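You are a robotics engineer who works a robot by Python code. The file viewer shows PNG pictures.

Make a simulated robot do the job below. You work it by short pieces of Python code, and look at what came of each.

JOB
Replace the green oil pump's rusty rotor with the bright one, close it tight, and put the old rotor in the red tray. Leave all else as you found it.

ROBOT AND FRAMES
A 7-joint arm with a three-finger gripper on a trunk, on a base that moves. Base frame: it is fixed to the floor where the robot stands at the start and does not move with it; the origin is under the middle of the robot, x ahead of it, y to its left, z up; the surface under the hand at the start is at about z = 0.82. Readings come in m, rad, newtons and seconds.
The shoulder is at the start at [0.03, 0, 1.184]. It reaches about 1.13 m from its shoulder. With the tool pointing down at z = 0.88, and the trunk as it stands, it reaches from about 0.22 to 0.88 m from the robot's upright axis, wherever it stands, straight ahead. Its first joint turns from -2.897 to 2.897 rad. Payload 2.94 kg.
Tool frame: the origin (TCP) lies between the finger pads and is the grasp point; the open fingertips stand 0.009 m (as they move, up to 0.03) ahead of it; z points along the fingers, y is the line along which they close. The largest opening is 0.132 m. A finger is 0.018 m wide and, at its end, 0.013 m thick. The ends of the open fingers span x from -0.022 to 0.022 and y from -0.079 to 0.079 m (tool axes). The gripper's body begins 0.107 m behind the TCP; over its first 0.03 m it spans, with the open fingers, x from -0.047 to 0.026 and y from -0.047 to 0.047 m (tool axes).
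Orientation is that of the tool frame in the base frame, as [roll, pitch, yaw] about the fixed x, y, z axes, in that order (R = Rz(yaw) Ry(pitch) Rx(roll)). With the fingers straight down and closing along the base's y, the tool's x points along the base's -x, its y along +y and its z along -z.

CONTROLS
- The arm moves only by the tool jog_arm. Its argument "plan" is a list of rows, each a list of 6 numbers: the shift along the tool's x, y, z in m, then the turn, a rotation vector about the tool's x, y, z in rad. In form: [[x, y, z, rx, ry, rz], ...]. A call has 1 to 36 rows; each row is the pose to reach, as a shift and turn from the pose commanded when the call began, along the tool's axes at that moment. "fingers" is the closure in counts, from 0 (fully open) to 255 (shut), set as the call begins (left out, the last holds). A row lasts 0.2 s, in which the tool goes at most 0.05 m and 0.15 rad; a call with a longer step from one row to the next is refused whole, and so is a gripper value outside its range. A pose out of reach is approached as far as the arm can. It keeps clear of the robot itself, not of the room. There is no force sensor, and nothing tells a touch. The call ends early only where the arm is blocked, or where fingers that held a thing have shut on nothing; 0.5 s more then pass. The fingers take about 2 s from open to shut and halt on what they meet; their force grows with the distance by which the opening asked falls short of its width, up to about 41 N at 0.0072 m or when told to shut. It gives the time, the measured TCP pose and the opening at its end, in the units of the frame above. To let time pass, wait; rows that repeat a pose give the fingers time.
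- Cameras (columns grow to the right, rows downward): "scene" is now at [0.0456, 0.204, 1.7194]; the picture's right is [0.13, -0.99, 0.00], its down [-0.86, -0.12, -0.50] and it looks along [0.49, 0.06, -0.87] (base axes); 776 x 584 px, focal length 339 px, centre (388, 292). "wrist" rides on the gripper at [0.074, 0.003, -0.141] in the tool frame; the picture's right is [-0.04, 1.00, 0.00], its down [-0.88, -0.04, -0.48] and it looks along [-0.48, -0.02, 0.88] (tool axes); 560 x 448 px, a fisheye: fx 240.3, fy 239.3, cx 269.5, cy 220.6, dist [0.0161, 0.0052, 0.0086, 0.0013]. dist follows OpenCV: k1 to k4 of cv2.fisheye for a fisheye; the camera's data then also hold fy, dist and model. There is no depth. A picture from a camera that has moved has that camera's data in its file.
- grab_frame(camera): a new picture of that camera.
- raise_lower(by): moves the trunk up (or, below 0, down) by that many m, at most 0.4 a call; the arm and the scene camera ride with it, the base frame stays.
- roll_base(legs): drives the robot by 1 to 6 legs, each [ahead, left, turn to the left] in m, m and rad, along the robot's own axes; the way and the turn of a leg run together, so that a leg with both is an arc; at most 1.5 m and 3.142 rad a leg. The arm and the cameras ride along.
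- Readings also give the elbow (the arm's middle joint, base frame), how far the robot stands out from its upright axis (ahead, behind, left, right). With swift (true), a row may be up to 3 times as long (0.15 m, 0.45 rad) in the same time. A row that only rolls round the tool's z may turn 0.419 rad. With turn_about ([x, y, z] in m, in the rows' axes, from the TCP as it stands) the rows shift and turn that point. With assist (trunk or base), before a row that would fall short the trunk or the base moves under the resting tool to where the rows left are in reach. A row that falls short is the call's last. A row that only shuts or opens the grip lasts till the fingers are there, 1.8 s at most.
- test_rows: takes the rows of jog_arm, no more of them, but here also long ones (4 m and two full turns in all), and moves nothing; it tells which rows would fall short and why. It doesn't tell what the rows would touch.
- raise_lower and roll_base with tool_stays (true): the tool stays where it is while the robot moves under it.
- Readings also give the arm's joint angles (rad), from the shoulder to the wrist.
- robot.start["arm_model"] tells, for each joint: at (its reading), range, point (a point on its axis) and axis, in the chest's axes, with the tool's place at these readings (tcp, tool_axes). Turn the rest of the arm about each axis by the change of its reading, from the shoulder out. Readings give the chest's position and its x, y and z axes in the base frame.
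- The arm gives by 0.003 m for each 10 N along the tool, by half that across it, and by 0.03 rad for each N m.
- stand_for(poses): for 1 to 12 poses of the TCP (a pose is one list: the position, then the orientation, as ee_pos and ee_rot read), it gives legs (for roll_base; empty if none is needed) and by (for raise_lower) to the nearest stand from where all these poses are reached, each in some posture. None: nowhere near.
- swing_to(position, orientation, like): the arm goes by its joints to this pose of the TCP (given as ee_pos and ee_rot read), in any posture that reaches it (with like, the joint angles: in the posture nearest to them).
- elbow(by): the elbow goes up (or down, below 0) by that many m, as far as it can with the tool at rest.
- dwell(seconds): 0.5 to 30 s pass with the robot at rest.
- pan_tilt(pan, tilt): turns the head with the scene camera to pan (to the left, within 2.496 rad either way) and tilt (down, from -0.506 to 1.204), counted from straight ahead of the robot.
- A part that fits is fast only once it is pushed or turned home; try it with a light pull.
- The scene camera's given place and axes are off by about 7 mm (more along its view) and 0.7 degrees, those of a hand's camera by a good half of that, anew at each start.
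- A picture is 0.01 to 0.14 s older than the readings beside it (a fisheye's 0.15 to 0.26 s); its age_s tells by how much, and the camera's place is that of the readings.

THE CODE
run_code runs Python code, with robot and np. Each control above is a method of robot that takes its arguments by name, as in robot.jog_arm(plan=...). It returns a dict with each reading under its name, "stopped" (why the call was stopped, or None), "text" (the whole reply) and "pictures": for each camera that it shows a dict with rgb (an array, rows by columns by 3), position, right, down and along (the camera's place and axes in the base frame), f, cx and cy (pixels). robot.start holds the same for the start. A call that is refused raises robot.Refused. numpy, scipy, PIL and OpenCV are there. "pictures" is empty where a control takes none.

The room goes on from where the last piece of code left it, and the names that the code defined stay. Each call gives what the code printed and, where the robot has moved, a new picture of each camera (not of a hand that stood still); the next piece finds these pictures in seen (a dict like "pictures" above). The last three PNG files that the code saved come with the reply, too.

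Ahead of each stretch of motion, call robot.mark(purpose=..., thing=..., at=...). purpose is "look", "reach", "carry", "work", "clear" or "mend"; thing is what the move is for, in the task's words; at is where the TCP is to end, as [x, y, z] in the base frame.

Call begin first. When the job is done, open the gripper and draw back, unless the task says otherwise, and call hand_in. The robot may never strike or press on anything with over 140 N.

Request:
begin()

```text
The code runs in /workdir/runs/start0.
time: 0.0
ee_pos: [0.4257, 0.2591, 1.0376]
ee_rot: [-3.141, -0.002, -3.14]
grip_width: 0.1319
joint angles: [-0.578, 0.052, 0.454, 1.887, 0.0, 0.747, 0.578]
elbow: [0.1623, 0.0879, 1.5844]
trunk travel left (down, up): [-0.248, 0.292]
robot x, y, heading: [0.0009, -0.0031, 0.0]
stands out: [0.492, 0.27, 0.348, 0.27]
chest position: [0.0031, 0.0026, 1.1823]
chest axes: [[1.0, 0.0, -0.0032], [0.0, 1.0, -0.0027], [0.0032, 0.0027, 1.0]]
head pan, tilt: [0.133, 1.049]
at 0 s; pictures: scene, wrist
```

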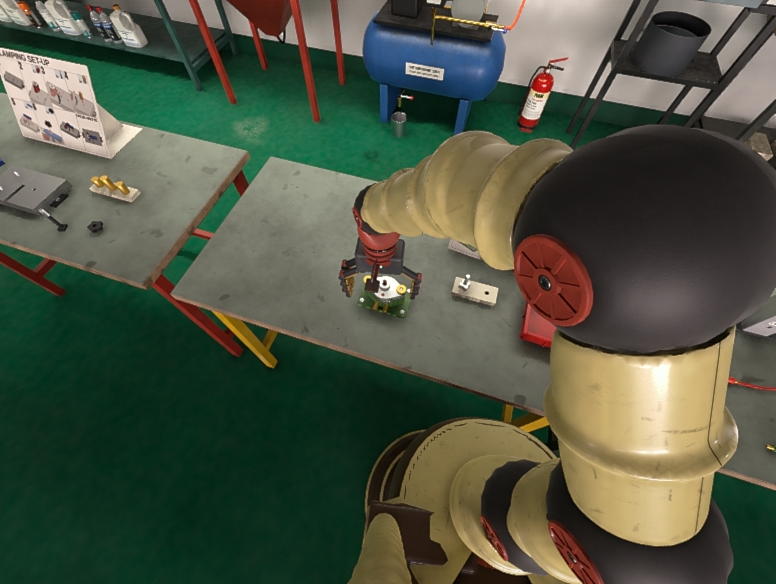

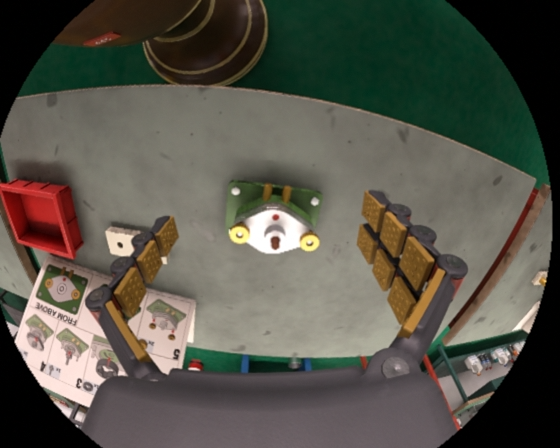

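```python
import cv2, PIL.Image as I
S=robot.start
print({k:v for k,v in S.items() if k!='pictures'})
for c,p in S['pictures'].items():
    print(c,{k:v for k,v in p.items() if k!='rgb'})
def crop(p,x0,y0,x1,y1,s,name):
    a=p['rgb'] if isinstance(p,dict) else p
    I.fromarray(cv2.resize(a[y0:y1,x0:x1],None,fx=s,fy=s,interpolation=cv2.INTER_CUBIC)).save(name)
crop(S['pictures']['scene'],320,220,580,370,5,'a.png')
crop(S['pictures']['wrist'],200,160,350,280,7,'b.png')
w=S['pictures']['wrist']['rgb']
crop(w[::-1,::-1].copy(),350,10,560,220,5,'c.png')
```

```text
{'stopped': None, 'text': 'time: 0.0\nee_pos: [0.4257, 0.2591, 1.0376]\nee_rot: [-3.141, -0.002, -3.14]\ngrip_width: 0.1319\njoint angles: [-0.578, 0.052, 0.454, 1.887, 0.0, 0.747, 0.578]\nelbow: [0.1623, 0.0879, 1.5844]\ntrunk travel left (down, up): [-0.248, 0.292]\nrobot x, y, heading: [0.0009, -0.0031, 0.0]\nstands out: [0.492, 0.27, 0.348, 0.27]\nchest position: [0.0031, 0.0026, 1.1823]\nchest axes: [[1.0, 0.0, -0.0032], [0.0, 1.0, -0.0027], [0.0032, 0.0027, 1.0]]\nhead pan, tilt: [0.133, 1.049]', 'time': 0.0, 'ee_pos': [0.4257, 0.2591, 1.0376], 'ee_rot': [-3.141, -0.002, -3.14], 'grip_width': 0.1319, 'joint angles': [-0.578, 0.052, 0.454, 1.887, 0.0, 0.747, 0.578], 'elbow': [0.1623, 0.0879, 1.5844], 'trunk travel left (down, up)': [-0.248, 0.292], 'robot x, y, heading': [0.0009, -0.0031, 0.0], 'stands out': [0.492, 0.27, 0.348, 0.27], 'chest position': [0.0031, 0.0026, 1.1823], 'chest axes': [[1.0, 0.0, -0.0032], [0.0, 1.0, -0.0027], [0.0032, 0.0027, 1.0]], 'head pan, tilt': [0.133, 1.049], 'arm_model': {'at': [-0.57823, 0.05253, 0.45326, 1.88618, 0.00035, 0.74665, 0.57805], 'range': [[-2.86234, 2.86234], [-1.46608, 2.05949], [-0.45379, 1.65806], [0.03491, 2.56563], [-2.86234, 2.86234], [-2.00713, 2.00713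], [-3.00197, 3.00197]], 'point': [[0.0267, -0.0027, -0.1768], [0.0262, -0.0032, 0.0012], [0.0353, 0.0026, 0.2245], [0.1559, 0.0812, 0.4006], [0.257, 0.1472, 0.3327], [0.4178, 0.2523, 0.128], [0.4182, 0.2526, 0.058]], 'axis': [[0.0032, 0.0027, -1.0], [-0.5466, 0.8374, 0.0005], [-0.5466, 0.8374, 0.0005], [-0.5466, 0.8374, 0.0005], [0.5729, 0.3744, -0.7291], [-0.5464, 0.8375, 0.0007], [0.0056, 0.0045, -1.0]], 'slides': [False, False, False, False, False, False, False], 'tcp': [0.4193, 0.2535, -0.14], 'tool_axes': [[-1.0, 0.0, -0.0056], [-0.0001, 1.0, 0.0045], [0.0056, 0.0045, -1.0]]}}
scene {'position': array([0.0456, 0.204 , 1.7194]), 'right': array([ 0.1317, -0.9913,  0.0023]), 'down': array([-0.8611, -0.1155, -0.4952]), 'along': array([ 0.4911,  0.0633, -0.8688]), 'f': 339.2, 'cx': 388.0, 'cy': 292.0, 'age_s': 0.042}
wrist {'position': array([0.352 , 0.2625, 1.1795]), 'right': array([ 4.320e-02,  9.991e-01, -2.000e-04]), 'down': array([ 0.8799, -0.0379,  0.4736]), 'along': array([ 0.4732, -0.0207, -0.8807]), 'f': 240.3, 'cx': 269.5, 'cy': 220.6, 'fy': 239.3, 'dist': array([0.0161, 0.0052, 0.0086, 0.0013]), 'model': 'fisheye', 'age_s': 0.239}
at 0 s; pictures: a.png, b.png, c.png
```

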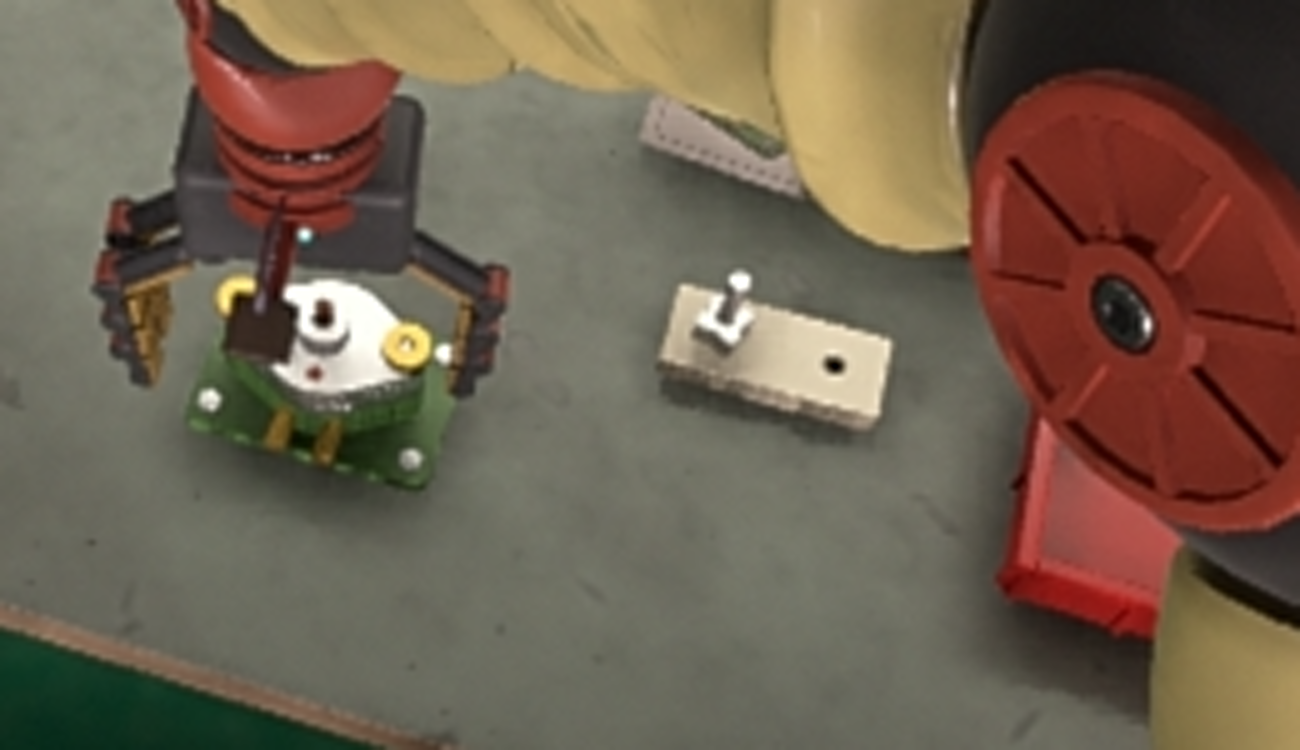

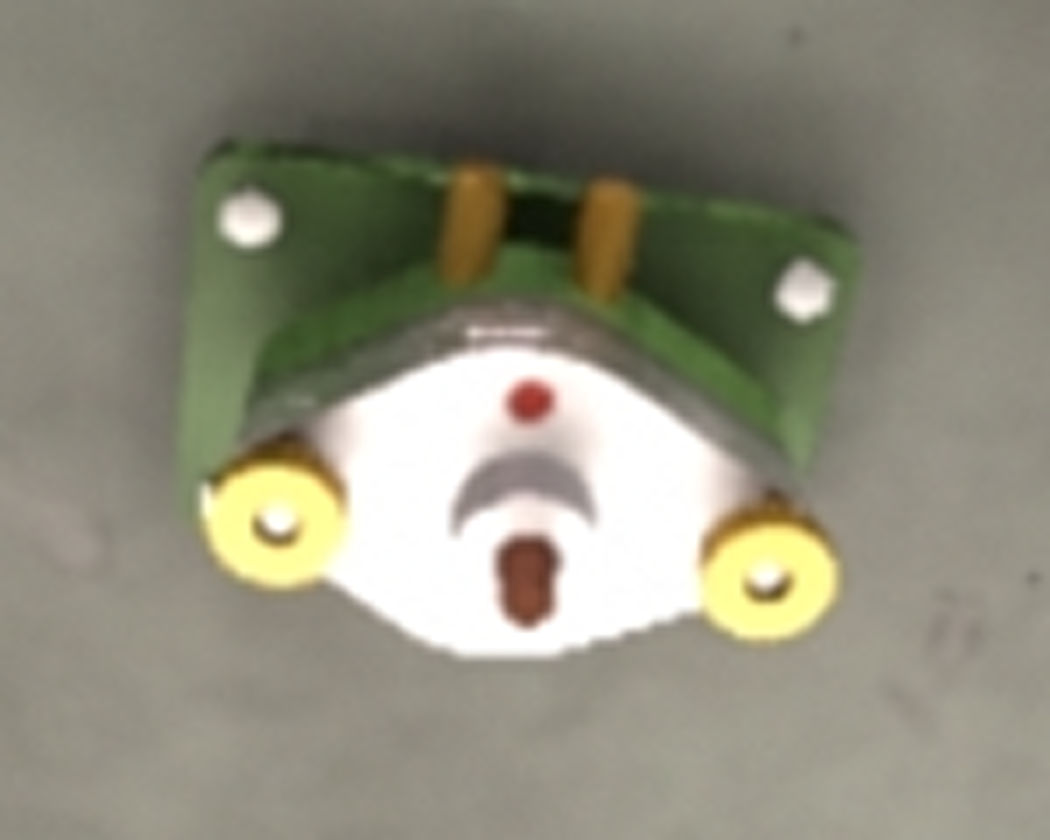

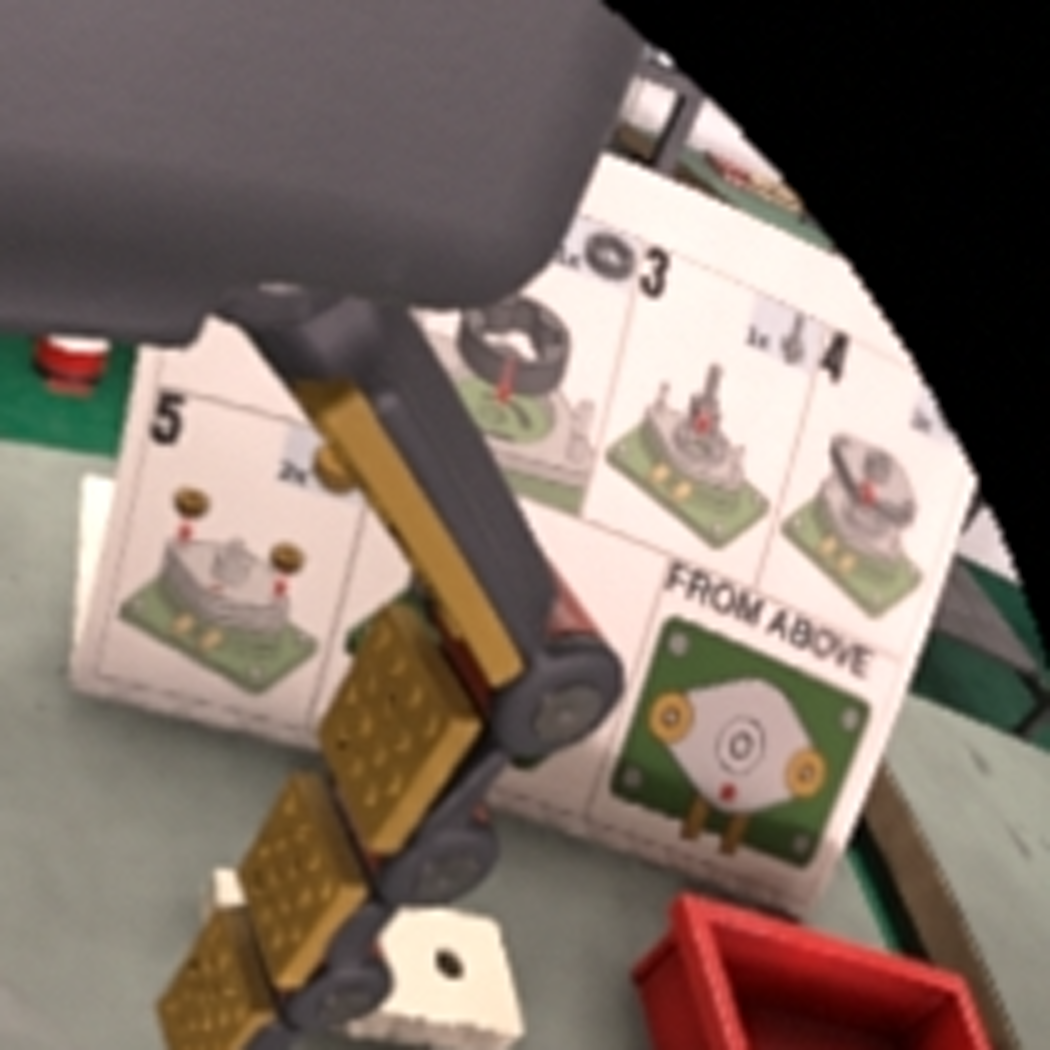

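```python
from scipy.spatial.transform import Rotation as Ro
def camR(p):
    M=np.stack([p['right'],p['down'],p['along']],1).astype(float)
    u,_,vt=np.linalg.svd(M); return u@vt
def Kof(p): return np.array([[p['f'],0,p['cx']],[0,p.get('fy',p['f']),p['cy']],[0,0,1.]])
def ray(p,u,v):
    if p.get('model')=='fisheye':
        x=(u-p['cx'])/p['f']; y=(v-p['cy'])/p['fy']; td=np.hypot(x,y); t=td; k=p['dist']
        for i in range(30): t=td/(1+k[0]*t**2+k[1]*t**4+k[2]*t**6+k[3]*t**8)
        d=np.array([np.sin(t)*x/max(td,1e-9),np.sin(t)*y/max(td,1e-9),np.cos(t)])
    else:
        d=np.array([(u-p['cx'])/p['f'],(v-p['cy'])/p['f'],1]); d/=np.linalg.norm(d)
    return np.array(p['position'],float),camR(p)@d
def proj(p,P):
    P=np.asarray(P,float); c=(P-np.array(p['position']))@camR(p)
    if p.get('model')=='fisheye':
        r=np.hypot(c[...,0],c[...,1]); t=np.arctan2(r,c[...,2]); k=p['dist']
        td=t*(1+k[0]*t**2+k[1]*t**4+k[2]*t**6+k[3]*t**8); r=np.maximum(r,1e-12)
        return np.stack([p['cx']+p['f']*td*c[...,0]/r,p['cy']+p['fy']*td*c[...,1]/r],-1)
    return np.stack([p['cx']+p['f']*c[...,0]/c[...,2],p['cy']+p['f']*c[...,1]/c[...,2]],-1)
def onz(p,u,v,z):
    o,d=ray(p,u,v); return o+d*(z-o[2])/d[2]
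def tri(obs):
    A=np.zeros((3,3));b=np.zeros(3)
    for p,u,v in obs:
        o,d=ray(p,u,v);M=np.eye(3)-np.outer(d,d);A+=M;b+=M@o
    X=np.linalg.solve(A,b)
    return X,[np.round(proj(p,X)-[u,v],1) for p,u,v in obs]
np.set_printoptions(precision=4,suppress=True,linewidth=150)
s0=S['pictures']['scene'];w0=S['pictures']['wrist']
def sc(x,y): return (s0,320+(x+.5)/5-.5,220+(y+.5)/5-.5)
def wc(x,y): return (w0,200+(x+.5)/7-.5,160+(y+.5)/7-.5)
pts={'nutR':(sc(407,345),wc(277,521)),'nutL':(sc(239,300),wc(768,578)),'dot':(sc(316,374),wc(530,401)),'shaft':(sc(324,306),wc(527,603)),'boltR':(sc(411,459),wc(250,220)),'boltL':(sc(210,399),wc(803,292))}
for k,v in pts.items(): print(k,tri(v), onz(*v[1],0.87), onz(*v[0],0.87))
print('hole',tri([sc(834,364),(w0,120.3,244.5)]))
for q in [(680,287),(893,340),(880,415),(657,360),(740,281),(724,322)]: print(q,onz(*sc(*q),0.84))
for q in [(1010,570),(1040,420),(1160,612)]: print(q,onz(*sc(*q),0.86))
def persp(p,target,fov=30,size=900,up=(0,0,1)):
    o=np.array(p['position']);a=np.array(target)-o;a/=np.linalg.norm(a)
    r=np.cross(a,up);r/=np.linalg.norm(r);d=np.cross(a,r)
    t=np.tan(np.radians(fov/2));g=np.linspace(-t,t,size);X,Y=np.meshgrid(g,g)
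    uv=proj(p,o+a+X[...,None]*r+Y[...,None]*d).astype(np.float32)
    return cv2.remap(p['rgb'],uv[...,0],uv[...,1],cv2.INTER_CUBIC)
def avg(cam,n=8):
    fs=[robot.grab_frame(camera=cam)['pictures'][cam] for i in range(n)]
    p=dict(fs[-1]);p['rgb']=np.mean([f['rgb'] for f in fs],0).round().astype(np.uint8);
    print('diff',np.abs(fs[0]['rgb'].astype(int)-fs[-1]['rgb']).mean())
    return p
w0a=avg('wrist',4)
I.fromarray(persp(w0a,onz(w0,100,320,0.9),75)).save('a.png')
crop(w0a,0,0,560,448,2.5,'b.png')
```

```text
nutR (array([0.4785, 0.2266, 0.9747]), [array([-0. ,  0.8]), array([0.3, 2. ])]) [0.5395 0.2082 0.87  ] [0.542 0.23  0.87 ]
nutL (array([0.612 , 0.3367, 0.7872]), [array([ 2.3, -0.4]), array([ 3.6, -1.2])]) [0.5591 0.3154 0.87  ] [0.5593 0.3315 0.87  ]
dot (array([0.4199, 0.2635, 1.0459]), [array([ 0.3, -0.5]), array([ 0.6, -2. ])]) [0.5125 0.2639 0.87  ] [0.5159 0.2796 0.87  ]
shaft (array([0.4661, 0.2648, 1.0196]), [array([0.9, 1.8]), array([3.5, 4.9])]) [0.5632 0.2616 0.87  ] [0.5619 0.2813 0.87  ]
boltR (array([0.4532, 0.2176, 0.9068]), [array([ 0.6, -0.8]), array([ 1. , -1.8])]) [0.4695 0.2099 0.87  ] [0.4691 0.2195 0.87  ]
boltL (array([0.5249, 0.3407, 0.7995]), [array([2.2, 1.4]), array([4.1, 1.8])]) [0.4898 0.3201 0.87  ] [0.4917 0.3371 0.87  ]
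hole (array([ 0.5601, -0.0158,  0.868 ]), [array([-0.1,  1. ]), array([0.1, 1.5])])
(680, 287) [0.6227 0.0698 0.84  ]
(893, 340) [ 0.6019 -0.0586  0.84  ]
(880, 415) [ 0.5492 -0.0496  0.84  ]
(657, 360) [0.5691 0.0817 0.84  ]
(740, 281) [0.6319 0.0334 0.84  ]
(724, 322) [0.6011 0.0425 0.84  ]
(1010, 570) [ 0.4504 -0.1119  0.86  ]
(1040, 420) [ 0.5467 -0.1346  0.86  ]
(1160, 612) [ 0.4363 -0.1905  0.86  ]
diff 11.040237032312925
at 0 s; pictures: a.png, b.png
```

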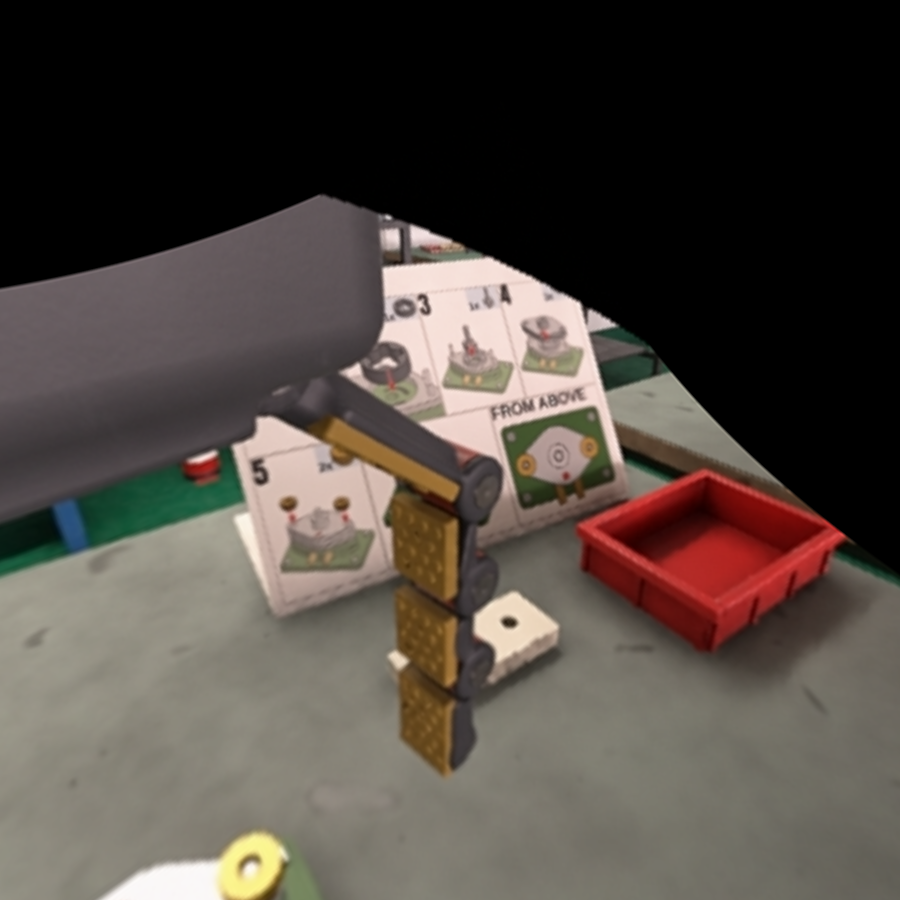

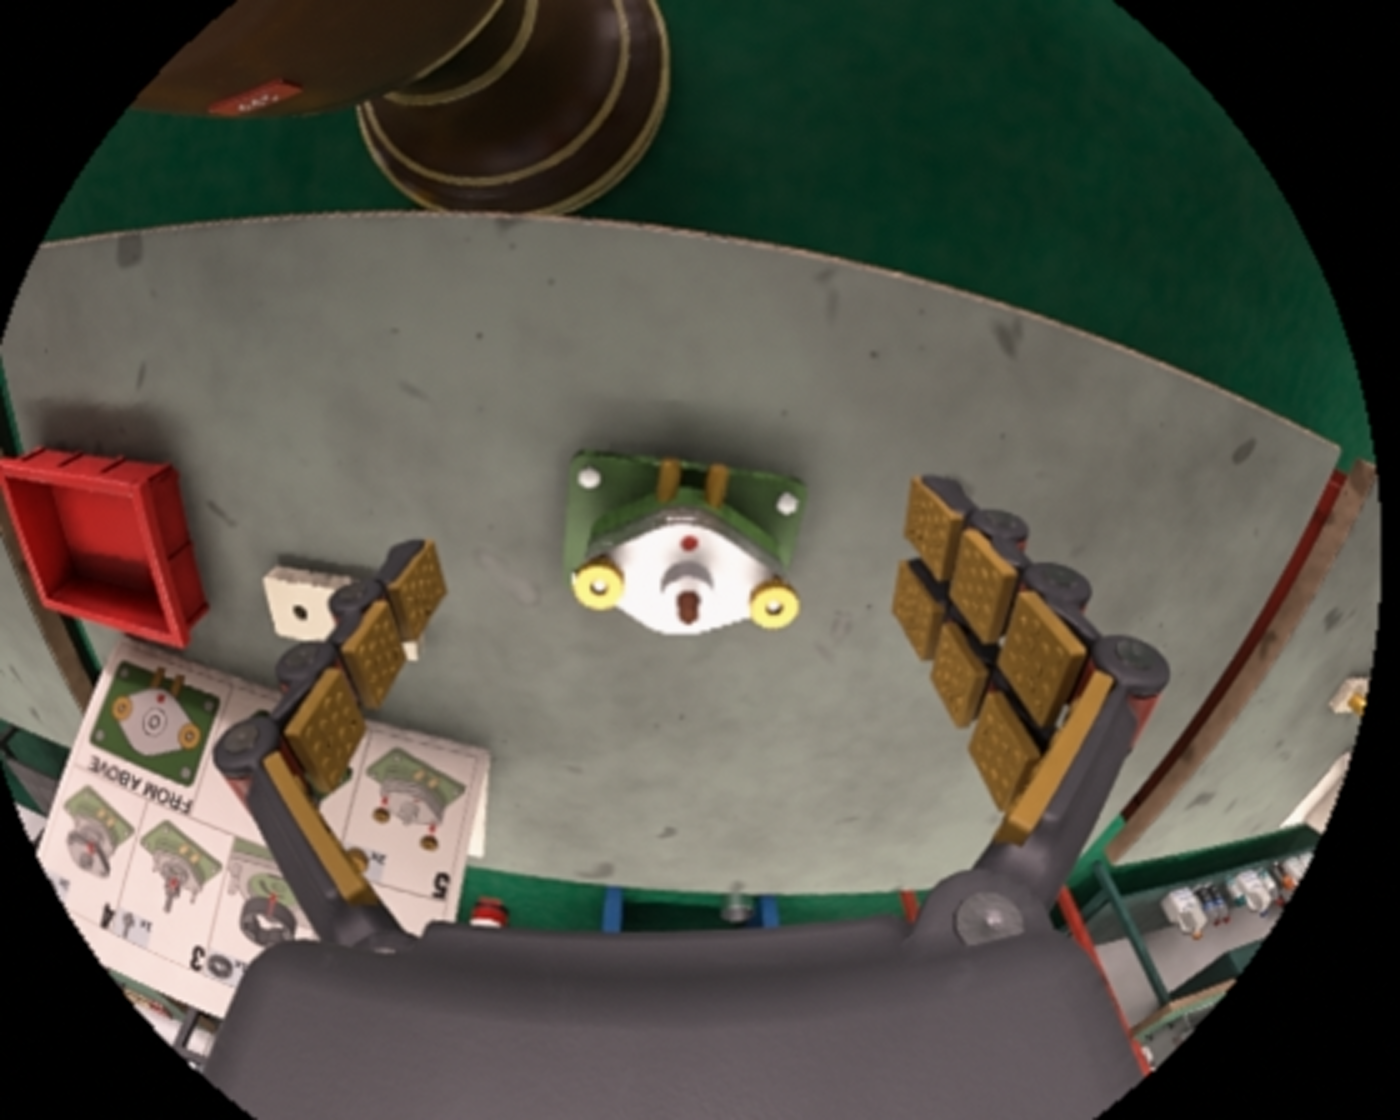

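```python
R0=np.diag([-1.,1,-1])
def Rpsi(psi): return R0@Ro.from_rotvec([0,0,psi]).as_matrix()
def Rof(r): return Ro.from_euler('xyz',r['ee_rot']).as_matrix()
cmd={'p':np.array(S['ee_pos']),'R':Rof(S),'psi':0.0}
last=S; LOG=[]; V={}
def show(r):
    R=R0.T@Rof(r)
    print('t',r['time'],'pos',r['ee_pos'],'cmd',cmd['p'],'psi %.3f/%.3f'%(np.arctan2(R[1,0],R[0,0]),cmd['psi']),'z-axis',Rof(r)[:,2],'grip',r['grip_width'],'q',r['joint angles'],'stopped',r['stopped'])
def send(poses,fingers=None,**kw):
    global last
    rows=[]
    for p,psi in poses:
        dR=cmd['R'].T@Rpsi(psi)
        rv=Ro.from_matrix(dR).as_rotvec()
        if np.abs(rv[:2]).max()<1e-7: rv=np.array([0,0,psi-cmd['psi']])
        rows.append([float(x) for x in np.r_[cmd['R'].T@(np.array(p)-cmd['p']),rv]])
    if fingers is not None: kw['fingers']=int(fingers)
    r=robot.jog_arm(plan=rows,**kw)
    cmd.update(p=np.array(poses[-1][0],float),R=Rpsi(poses[-1][1]),psi=poses[-1][1])
    last=r;LOG.append(r);show(r)
    if r['stopped']: print(r['text'])
    return r
def path(wps,v=0.04,w=0.145,start=None):
    p0,s0_=(cmd['p'],cmd['psi']) if start is None else start
    out=[]
    for wp in wps:
        p,s=np.array(wp[0],float),wp[1]; vv=wp[2] if len(wp)>2 else v
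        n=max(1,int(np.ceil(max(np.linalg.norm(p-p0)/vv,abs(s-s0_)/w)-1e-9)))
        out+=[(p0+(p-p0)*(i+1)/n,s0_+(s-s0_)*(i+1)/n) for i in range(n)]
        p0,s0_=p,s
    return out
def snap(name,n=4,cam='wrist'):
    rs=[robot.grab_frame(camera=cam) for i in range(n)]
    p=dict(rs[-1]['pictures'][cam]);p['rgb']=np.mean([r['pictures'][cam]['rgb'] for r in rs],0).round().astype(np.uint8)
    r=rs[-1] if 'ee_pos' in rs[-1] else last
    p['tcp']=np.array(r['ee_pos']);p['R']=Rof(r);p['grip']=r['grip_width'];p['cmd']=dict(cmd)
    p['given']={k:np.array(p[k]) for k in('position','right','down','along')}
    V[name]=p;return p
snap('w0');print(robot.grab_frame(camera='wrist').keys())
snap('s0',cam='scene')
robot.mark(purpose='reach',thing="the pump's left thumb nut",at=[0.555,0.315,0.89])
send(path([((0.51,0.295,1.0),1.15)]),fingers=160)
p=snap('w1');crop(p,0,0,560,448,2.5,'a.png')
```

```text
dict_keys(['stopped', 'text', 'taken', 'pictures'])
t 2.9 pos [0.5099, 0.2937, 1.001] cmd [0.51  0.295 1.   ] psi 1.150/1.150 z-axis [ 0.0007 -0.003  -1.    ] grip 0.0489 q [-0.55, 0.276, 0.438, 1.658, -0.002, 0.764, 1.698] stopped None
at 3 s; pictures: scene, wrist, a.png
```

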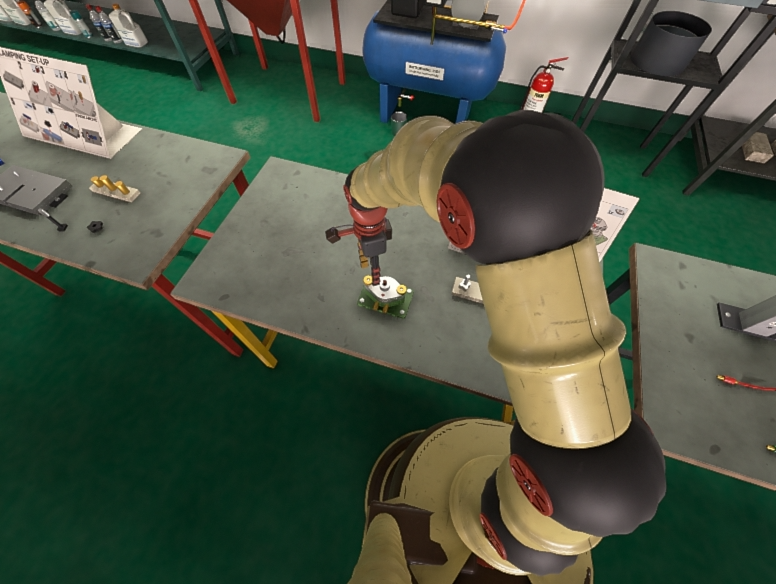

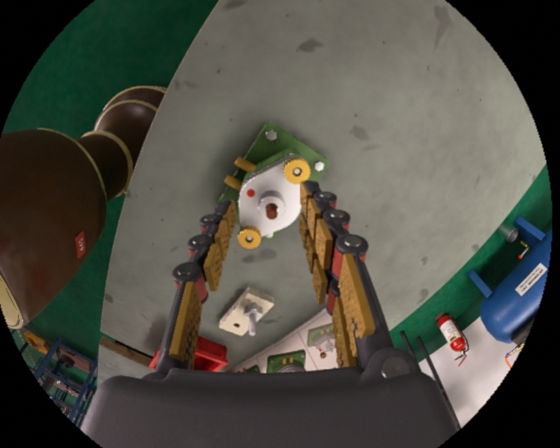

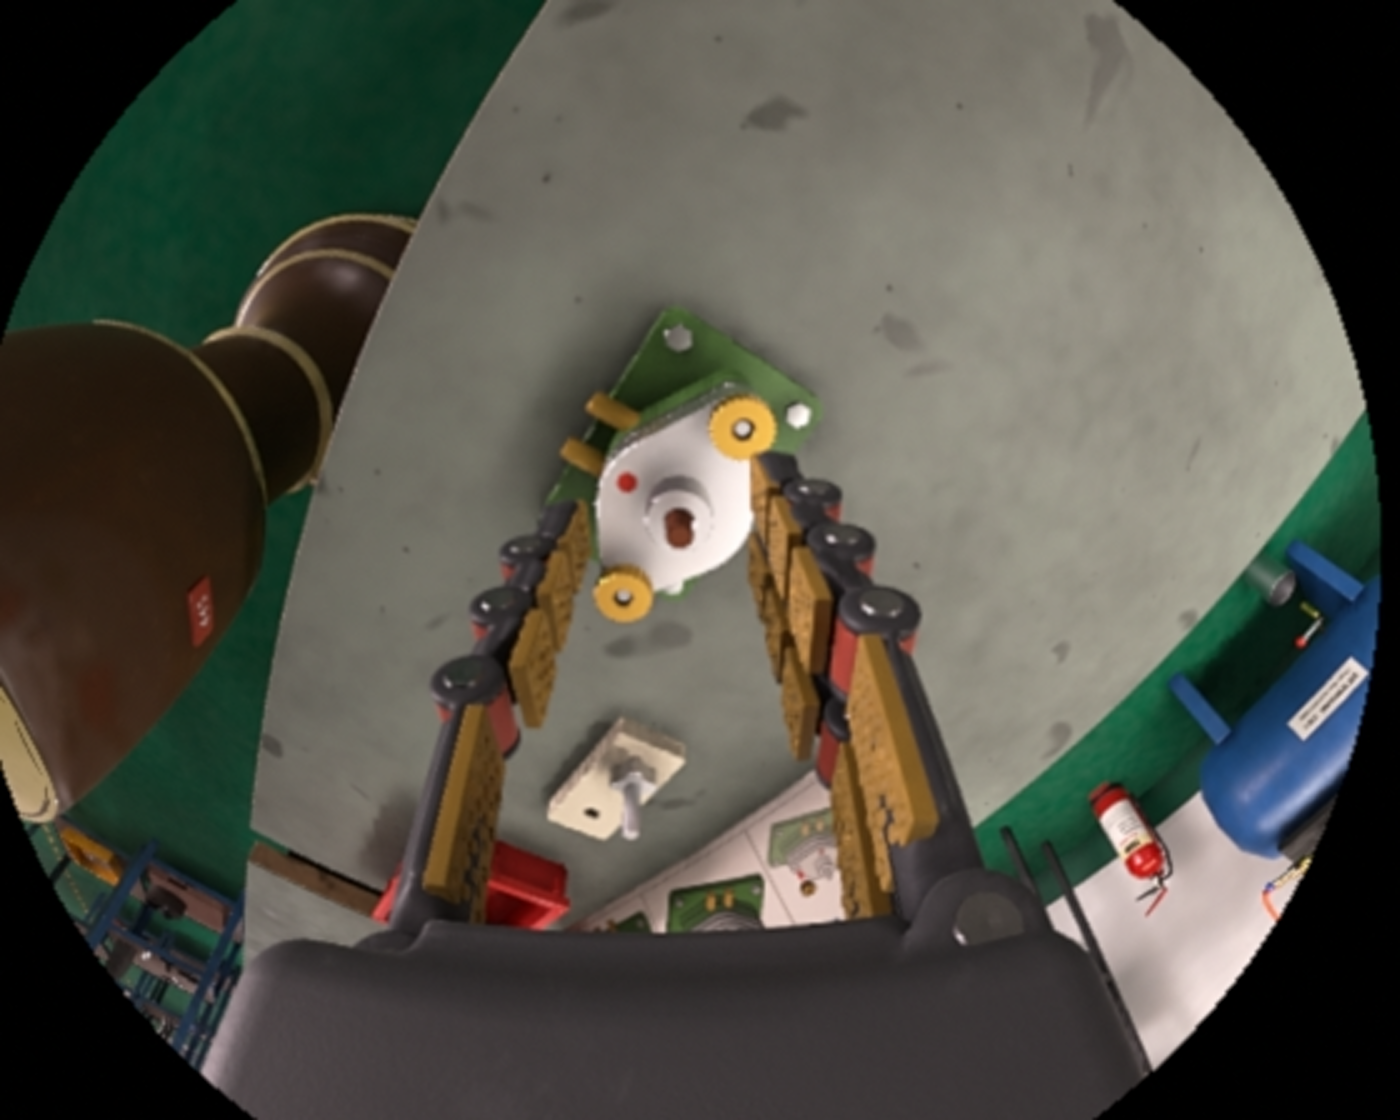

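```python
def px(x,y,s=2.5,x0=0,y0=0): return (x0+(x+.5)/s-.5,y0+(y+.5)/s-.5)
OB={}
def add(view,d,s=2.5,x0=0,y0=0):
    for k,(x,y) in d.items(): OB.setdefault(k,{})[view]=px(x,y,s,x0,y0)
add('w0',{'nutR':(276,523),'nutL':(769,580),'dot':(530,401),'shaft':(527,603),'boltNR':(250,220),'boltNL':(803,292)},7,200,160)
add('w1',{'nutR':(623,597),'nutL':(742,429),'dot':(627,482),'shaft':(680,535),'boltNL':(679,338),'boltFL':(798,415),'hole':(592,813),'sp1':(578,299),'sp2':(547,178)})
add('w0',{'hole':(300,611),'sp1':(784,412),'sp2':(874,354)})
for k,o in OB.items():
    if len(o)>1: print(k,tri([(V[v],*uv) for v,uv in o.items()]))
crop(V['w1'],210,110,340,260,8,'a.png')
crop(V['w0'],200,160,350,280,7,'b.png')
crop(V['w1'],210,275,290,345,12,'c.png')
```

```text
nutR (array([0.5154, 0.2152, 0.91  ]), [array([ 0.1, -0.1]), array([0.1, 0.2])])
nutL (array([0.533 , 0.3088, 0.9098]), [array([-0.,  0.]), array([-0. , -0.1])])
dot (array([0.4991, 0.2639, 0.8956]), [array([ 0.1, -0.1]), array([0.1, 0.2])])
shaft (array([0.5248, 0.262 , 0.9258]), [array([ 0.1, -0.2]), array([0.1, 0.3])])
boltNL (array([0.5   , 0.325 , 0.8462]), [array([ 0.3, -0.3]), array([0.1, 0.5])])
hole (array([ 0.5684, -0.0331,  0.8475]), [array([0.1, 0.4]), array([ 0.2, -0.4])])
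sp1 (array([0.4455, 0.3243, 0.8324]), [array([0.1, 0.4]), array([ 0.3, -0.2])])
sp2 (array([0.4095, 0.3782, 0.8333]), [array([0.1, 0.3]), array([ 0.2, -0.1])])
at 3 s; pictures: a.png, b.png, c.png
```

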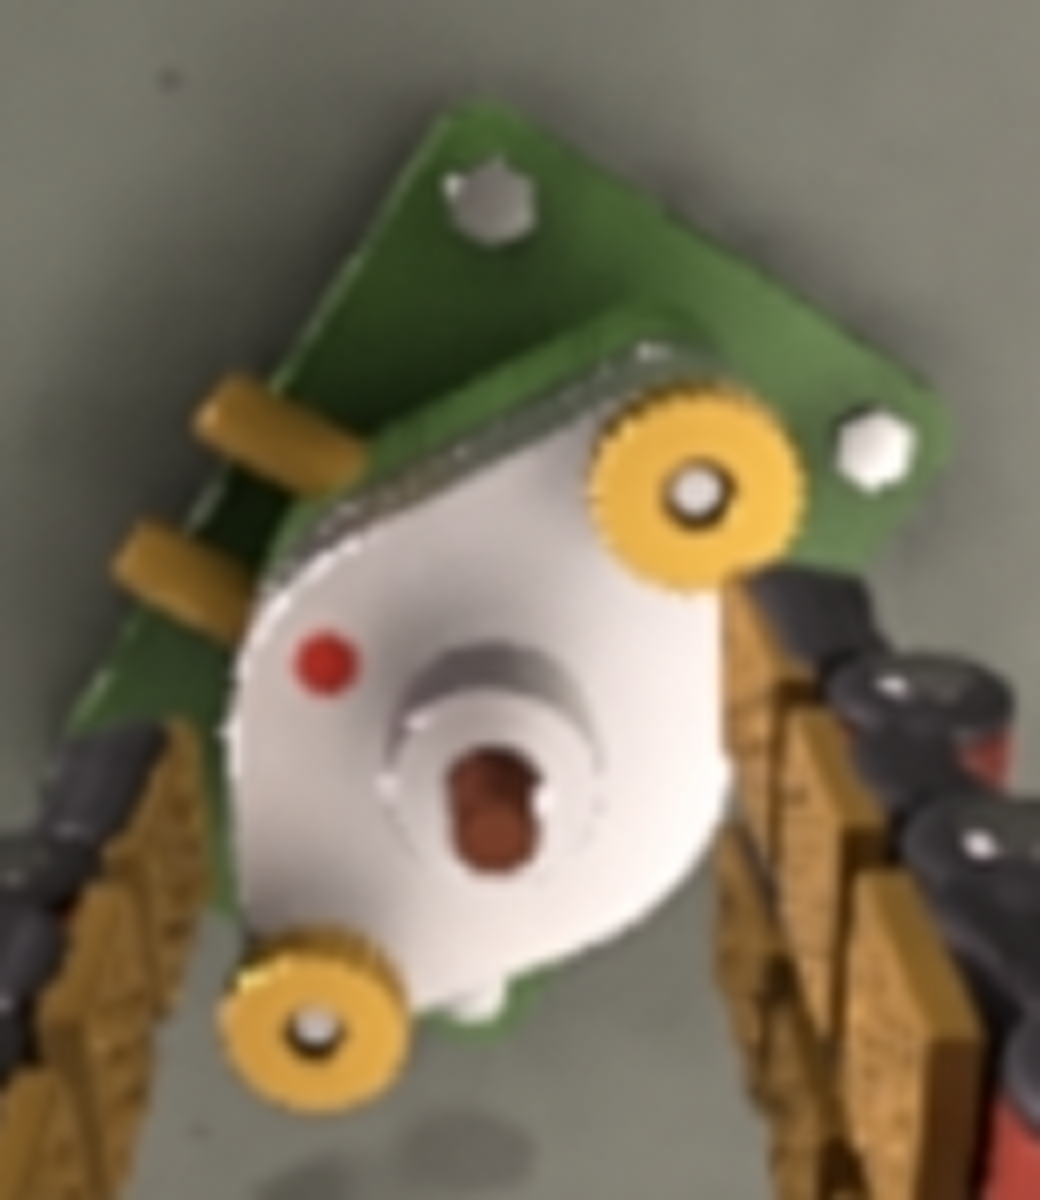

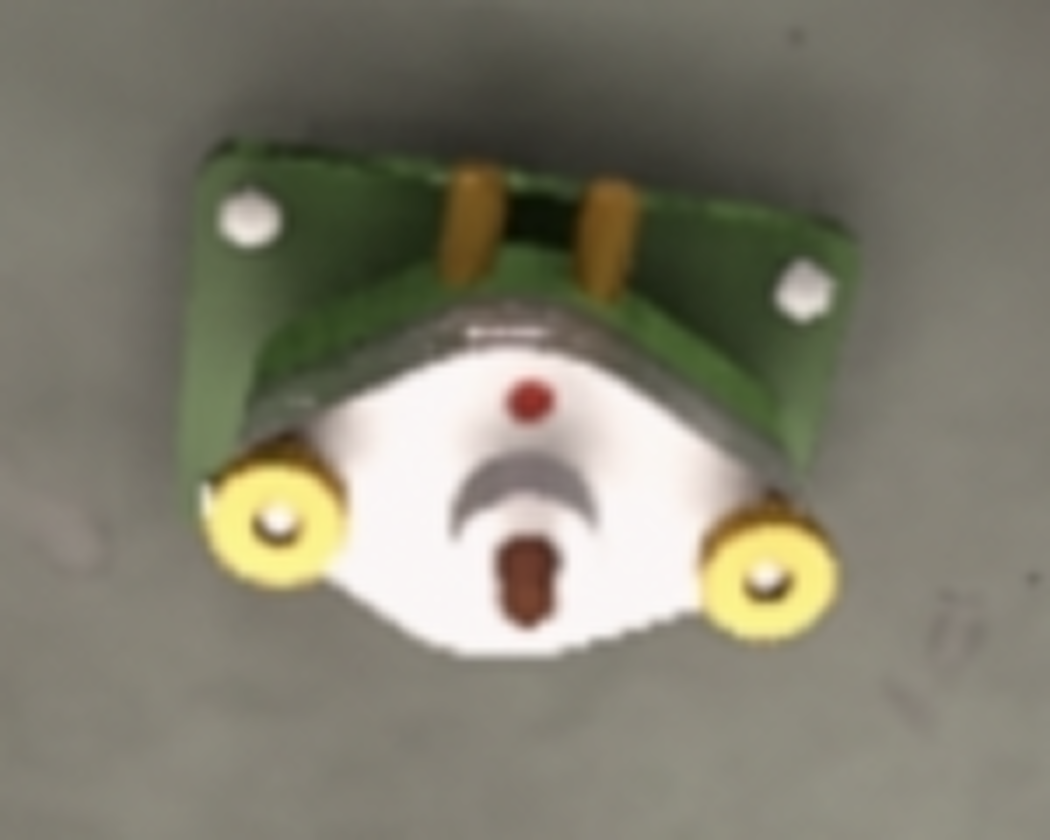

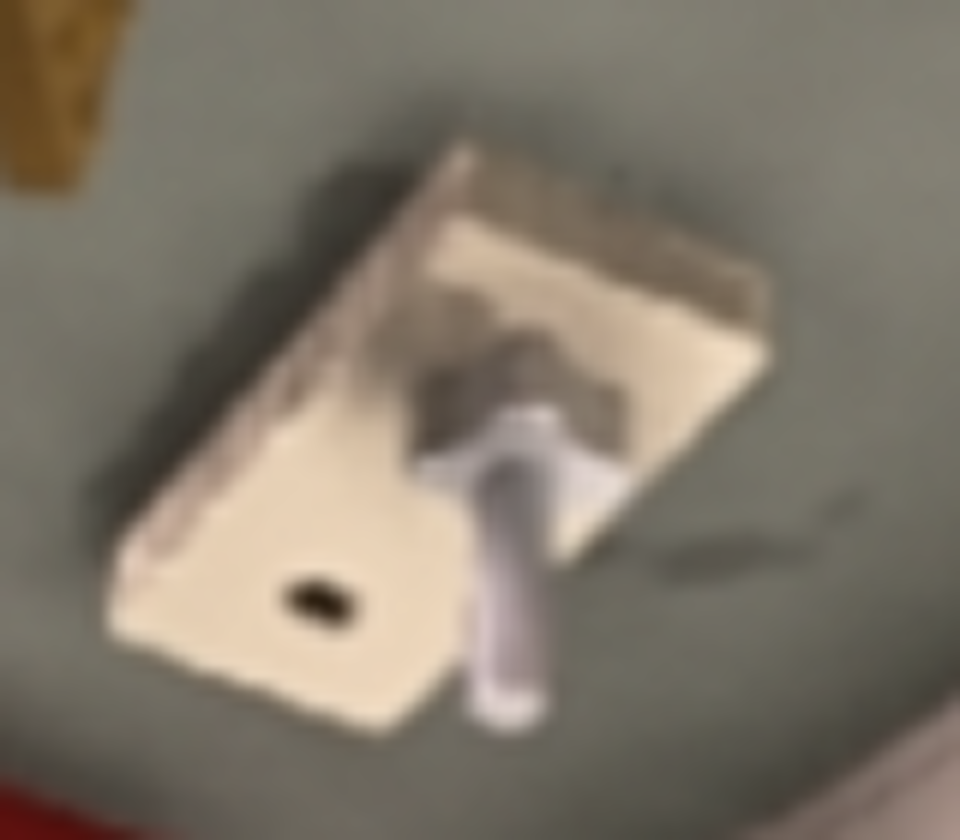

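```python
robot.mark(purpose='reach',thing="the pump's left thumb nut",at=[0.533,0.309,0.925])
send(path([((0.534,0.309,0.968),2.25)]),fingers=180)
p=snap('w2');crop(p,0,0,560,448,2.5,'a.png');crop(p,200,140,350,290,7,'b.png')
p=snap('s2',cam='scene');crop(p,330,210,440,330,9,'c.png')
```

```text
t 5.0 pos [0.5316, 0.3075, 0.9711] cmd [0.534 0.309 0.968] psi 2.252/2.250 z-axis [-0.003  -0.0027 -1.    ] grip 0.039 q [-0.55, 0.368, 0.445, 1.576, -0.002, 0.75, 2.801] stopped None
at 5 s; pictures: scene, wrist, a.png, b.png, c.png
```

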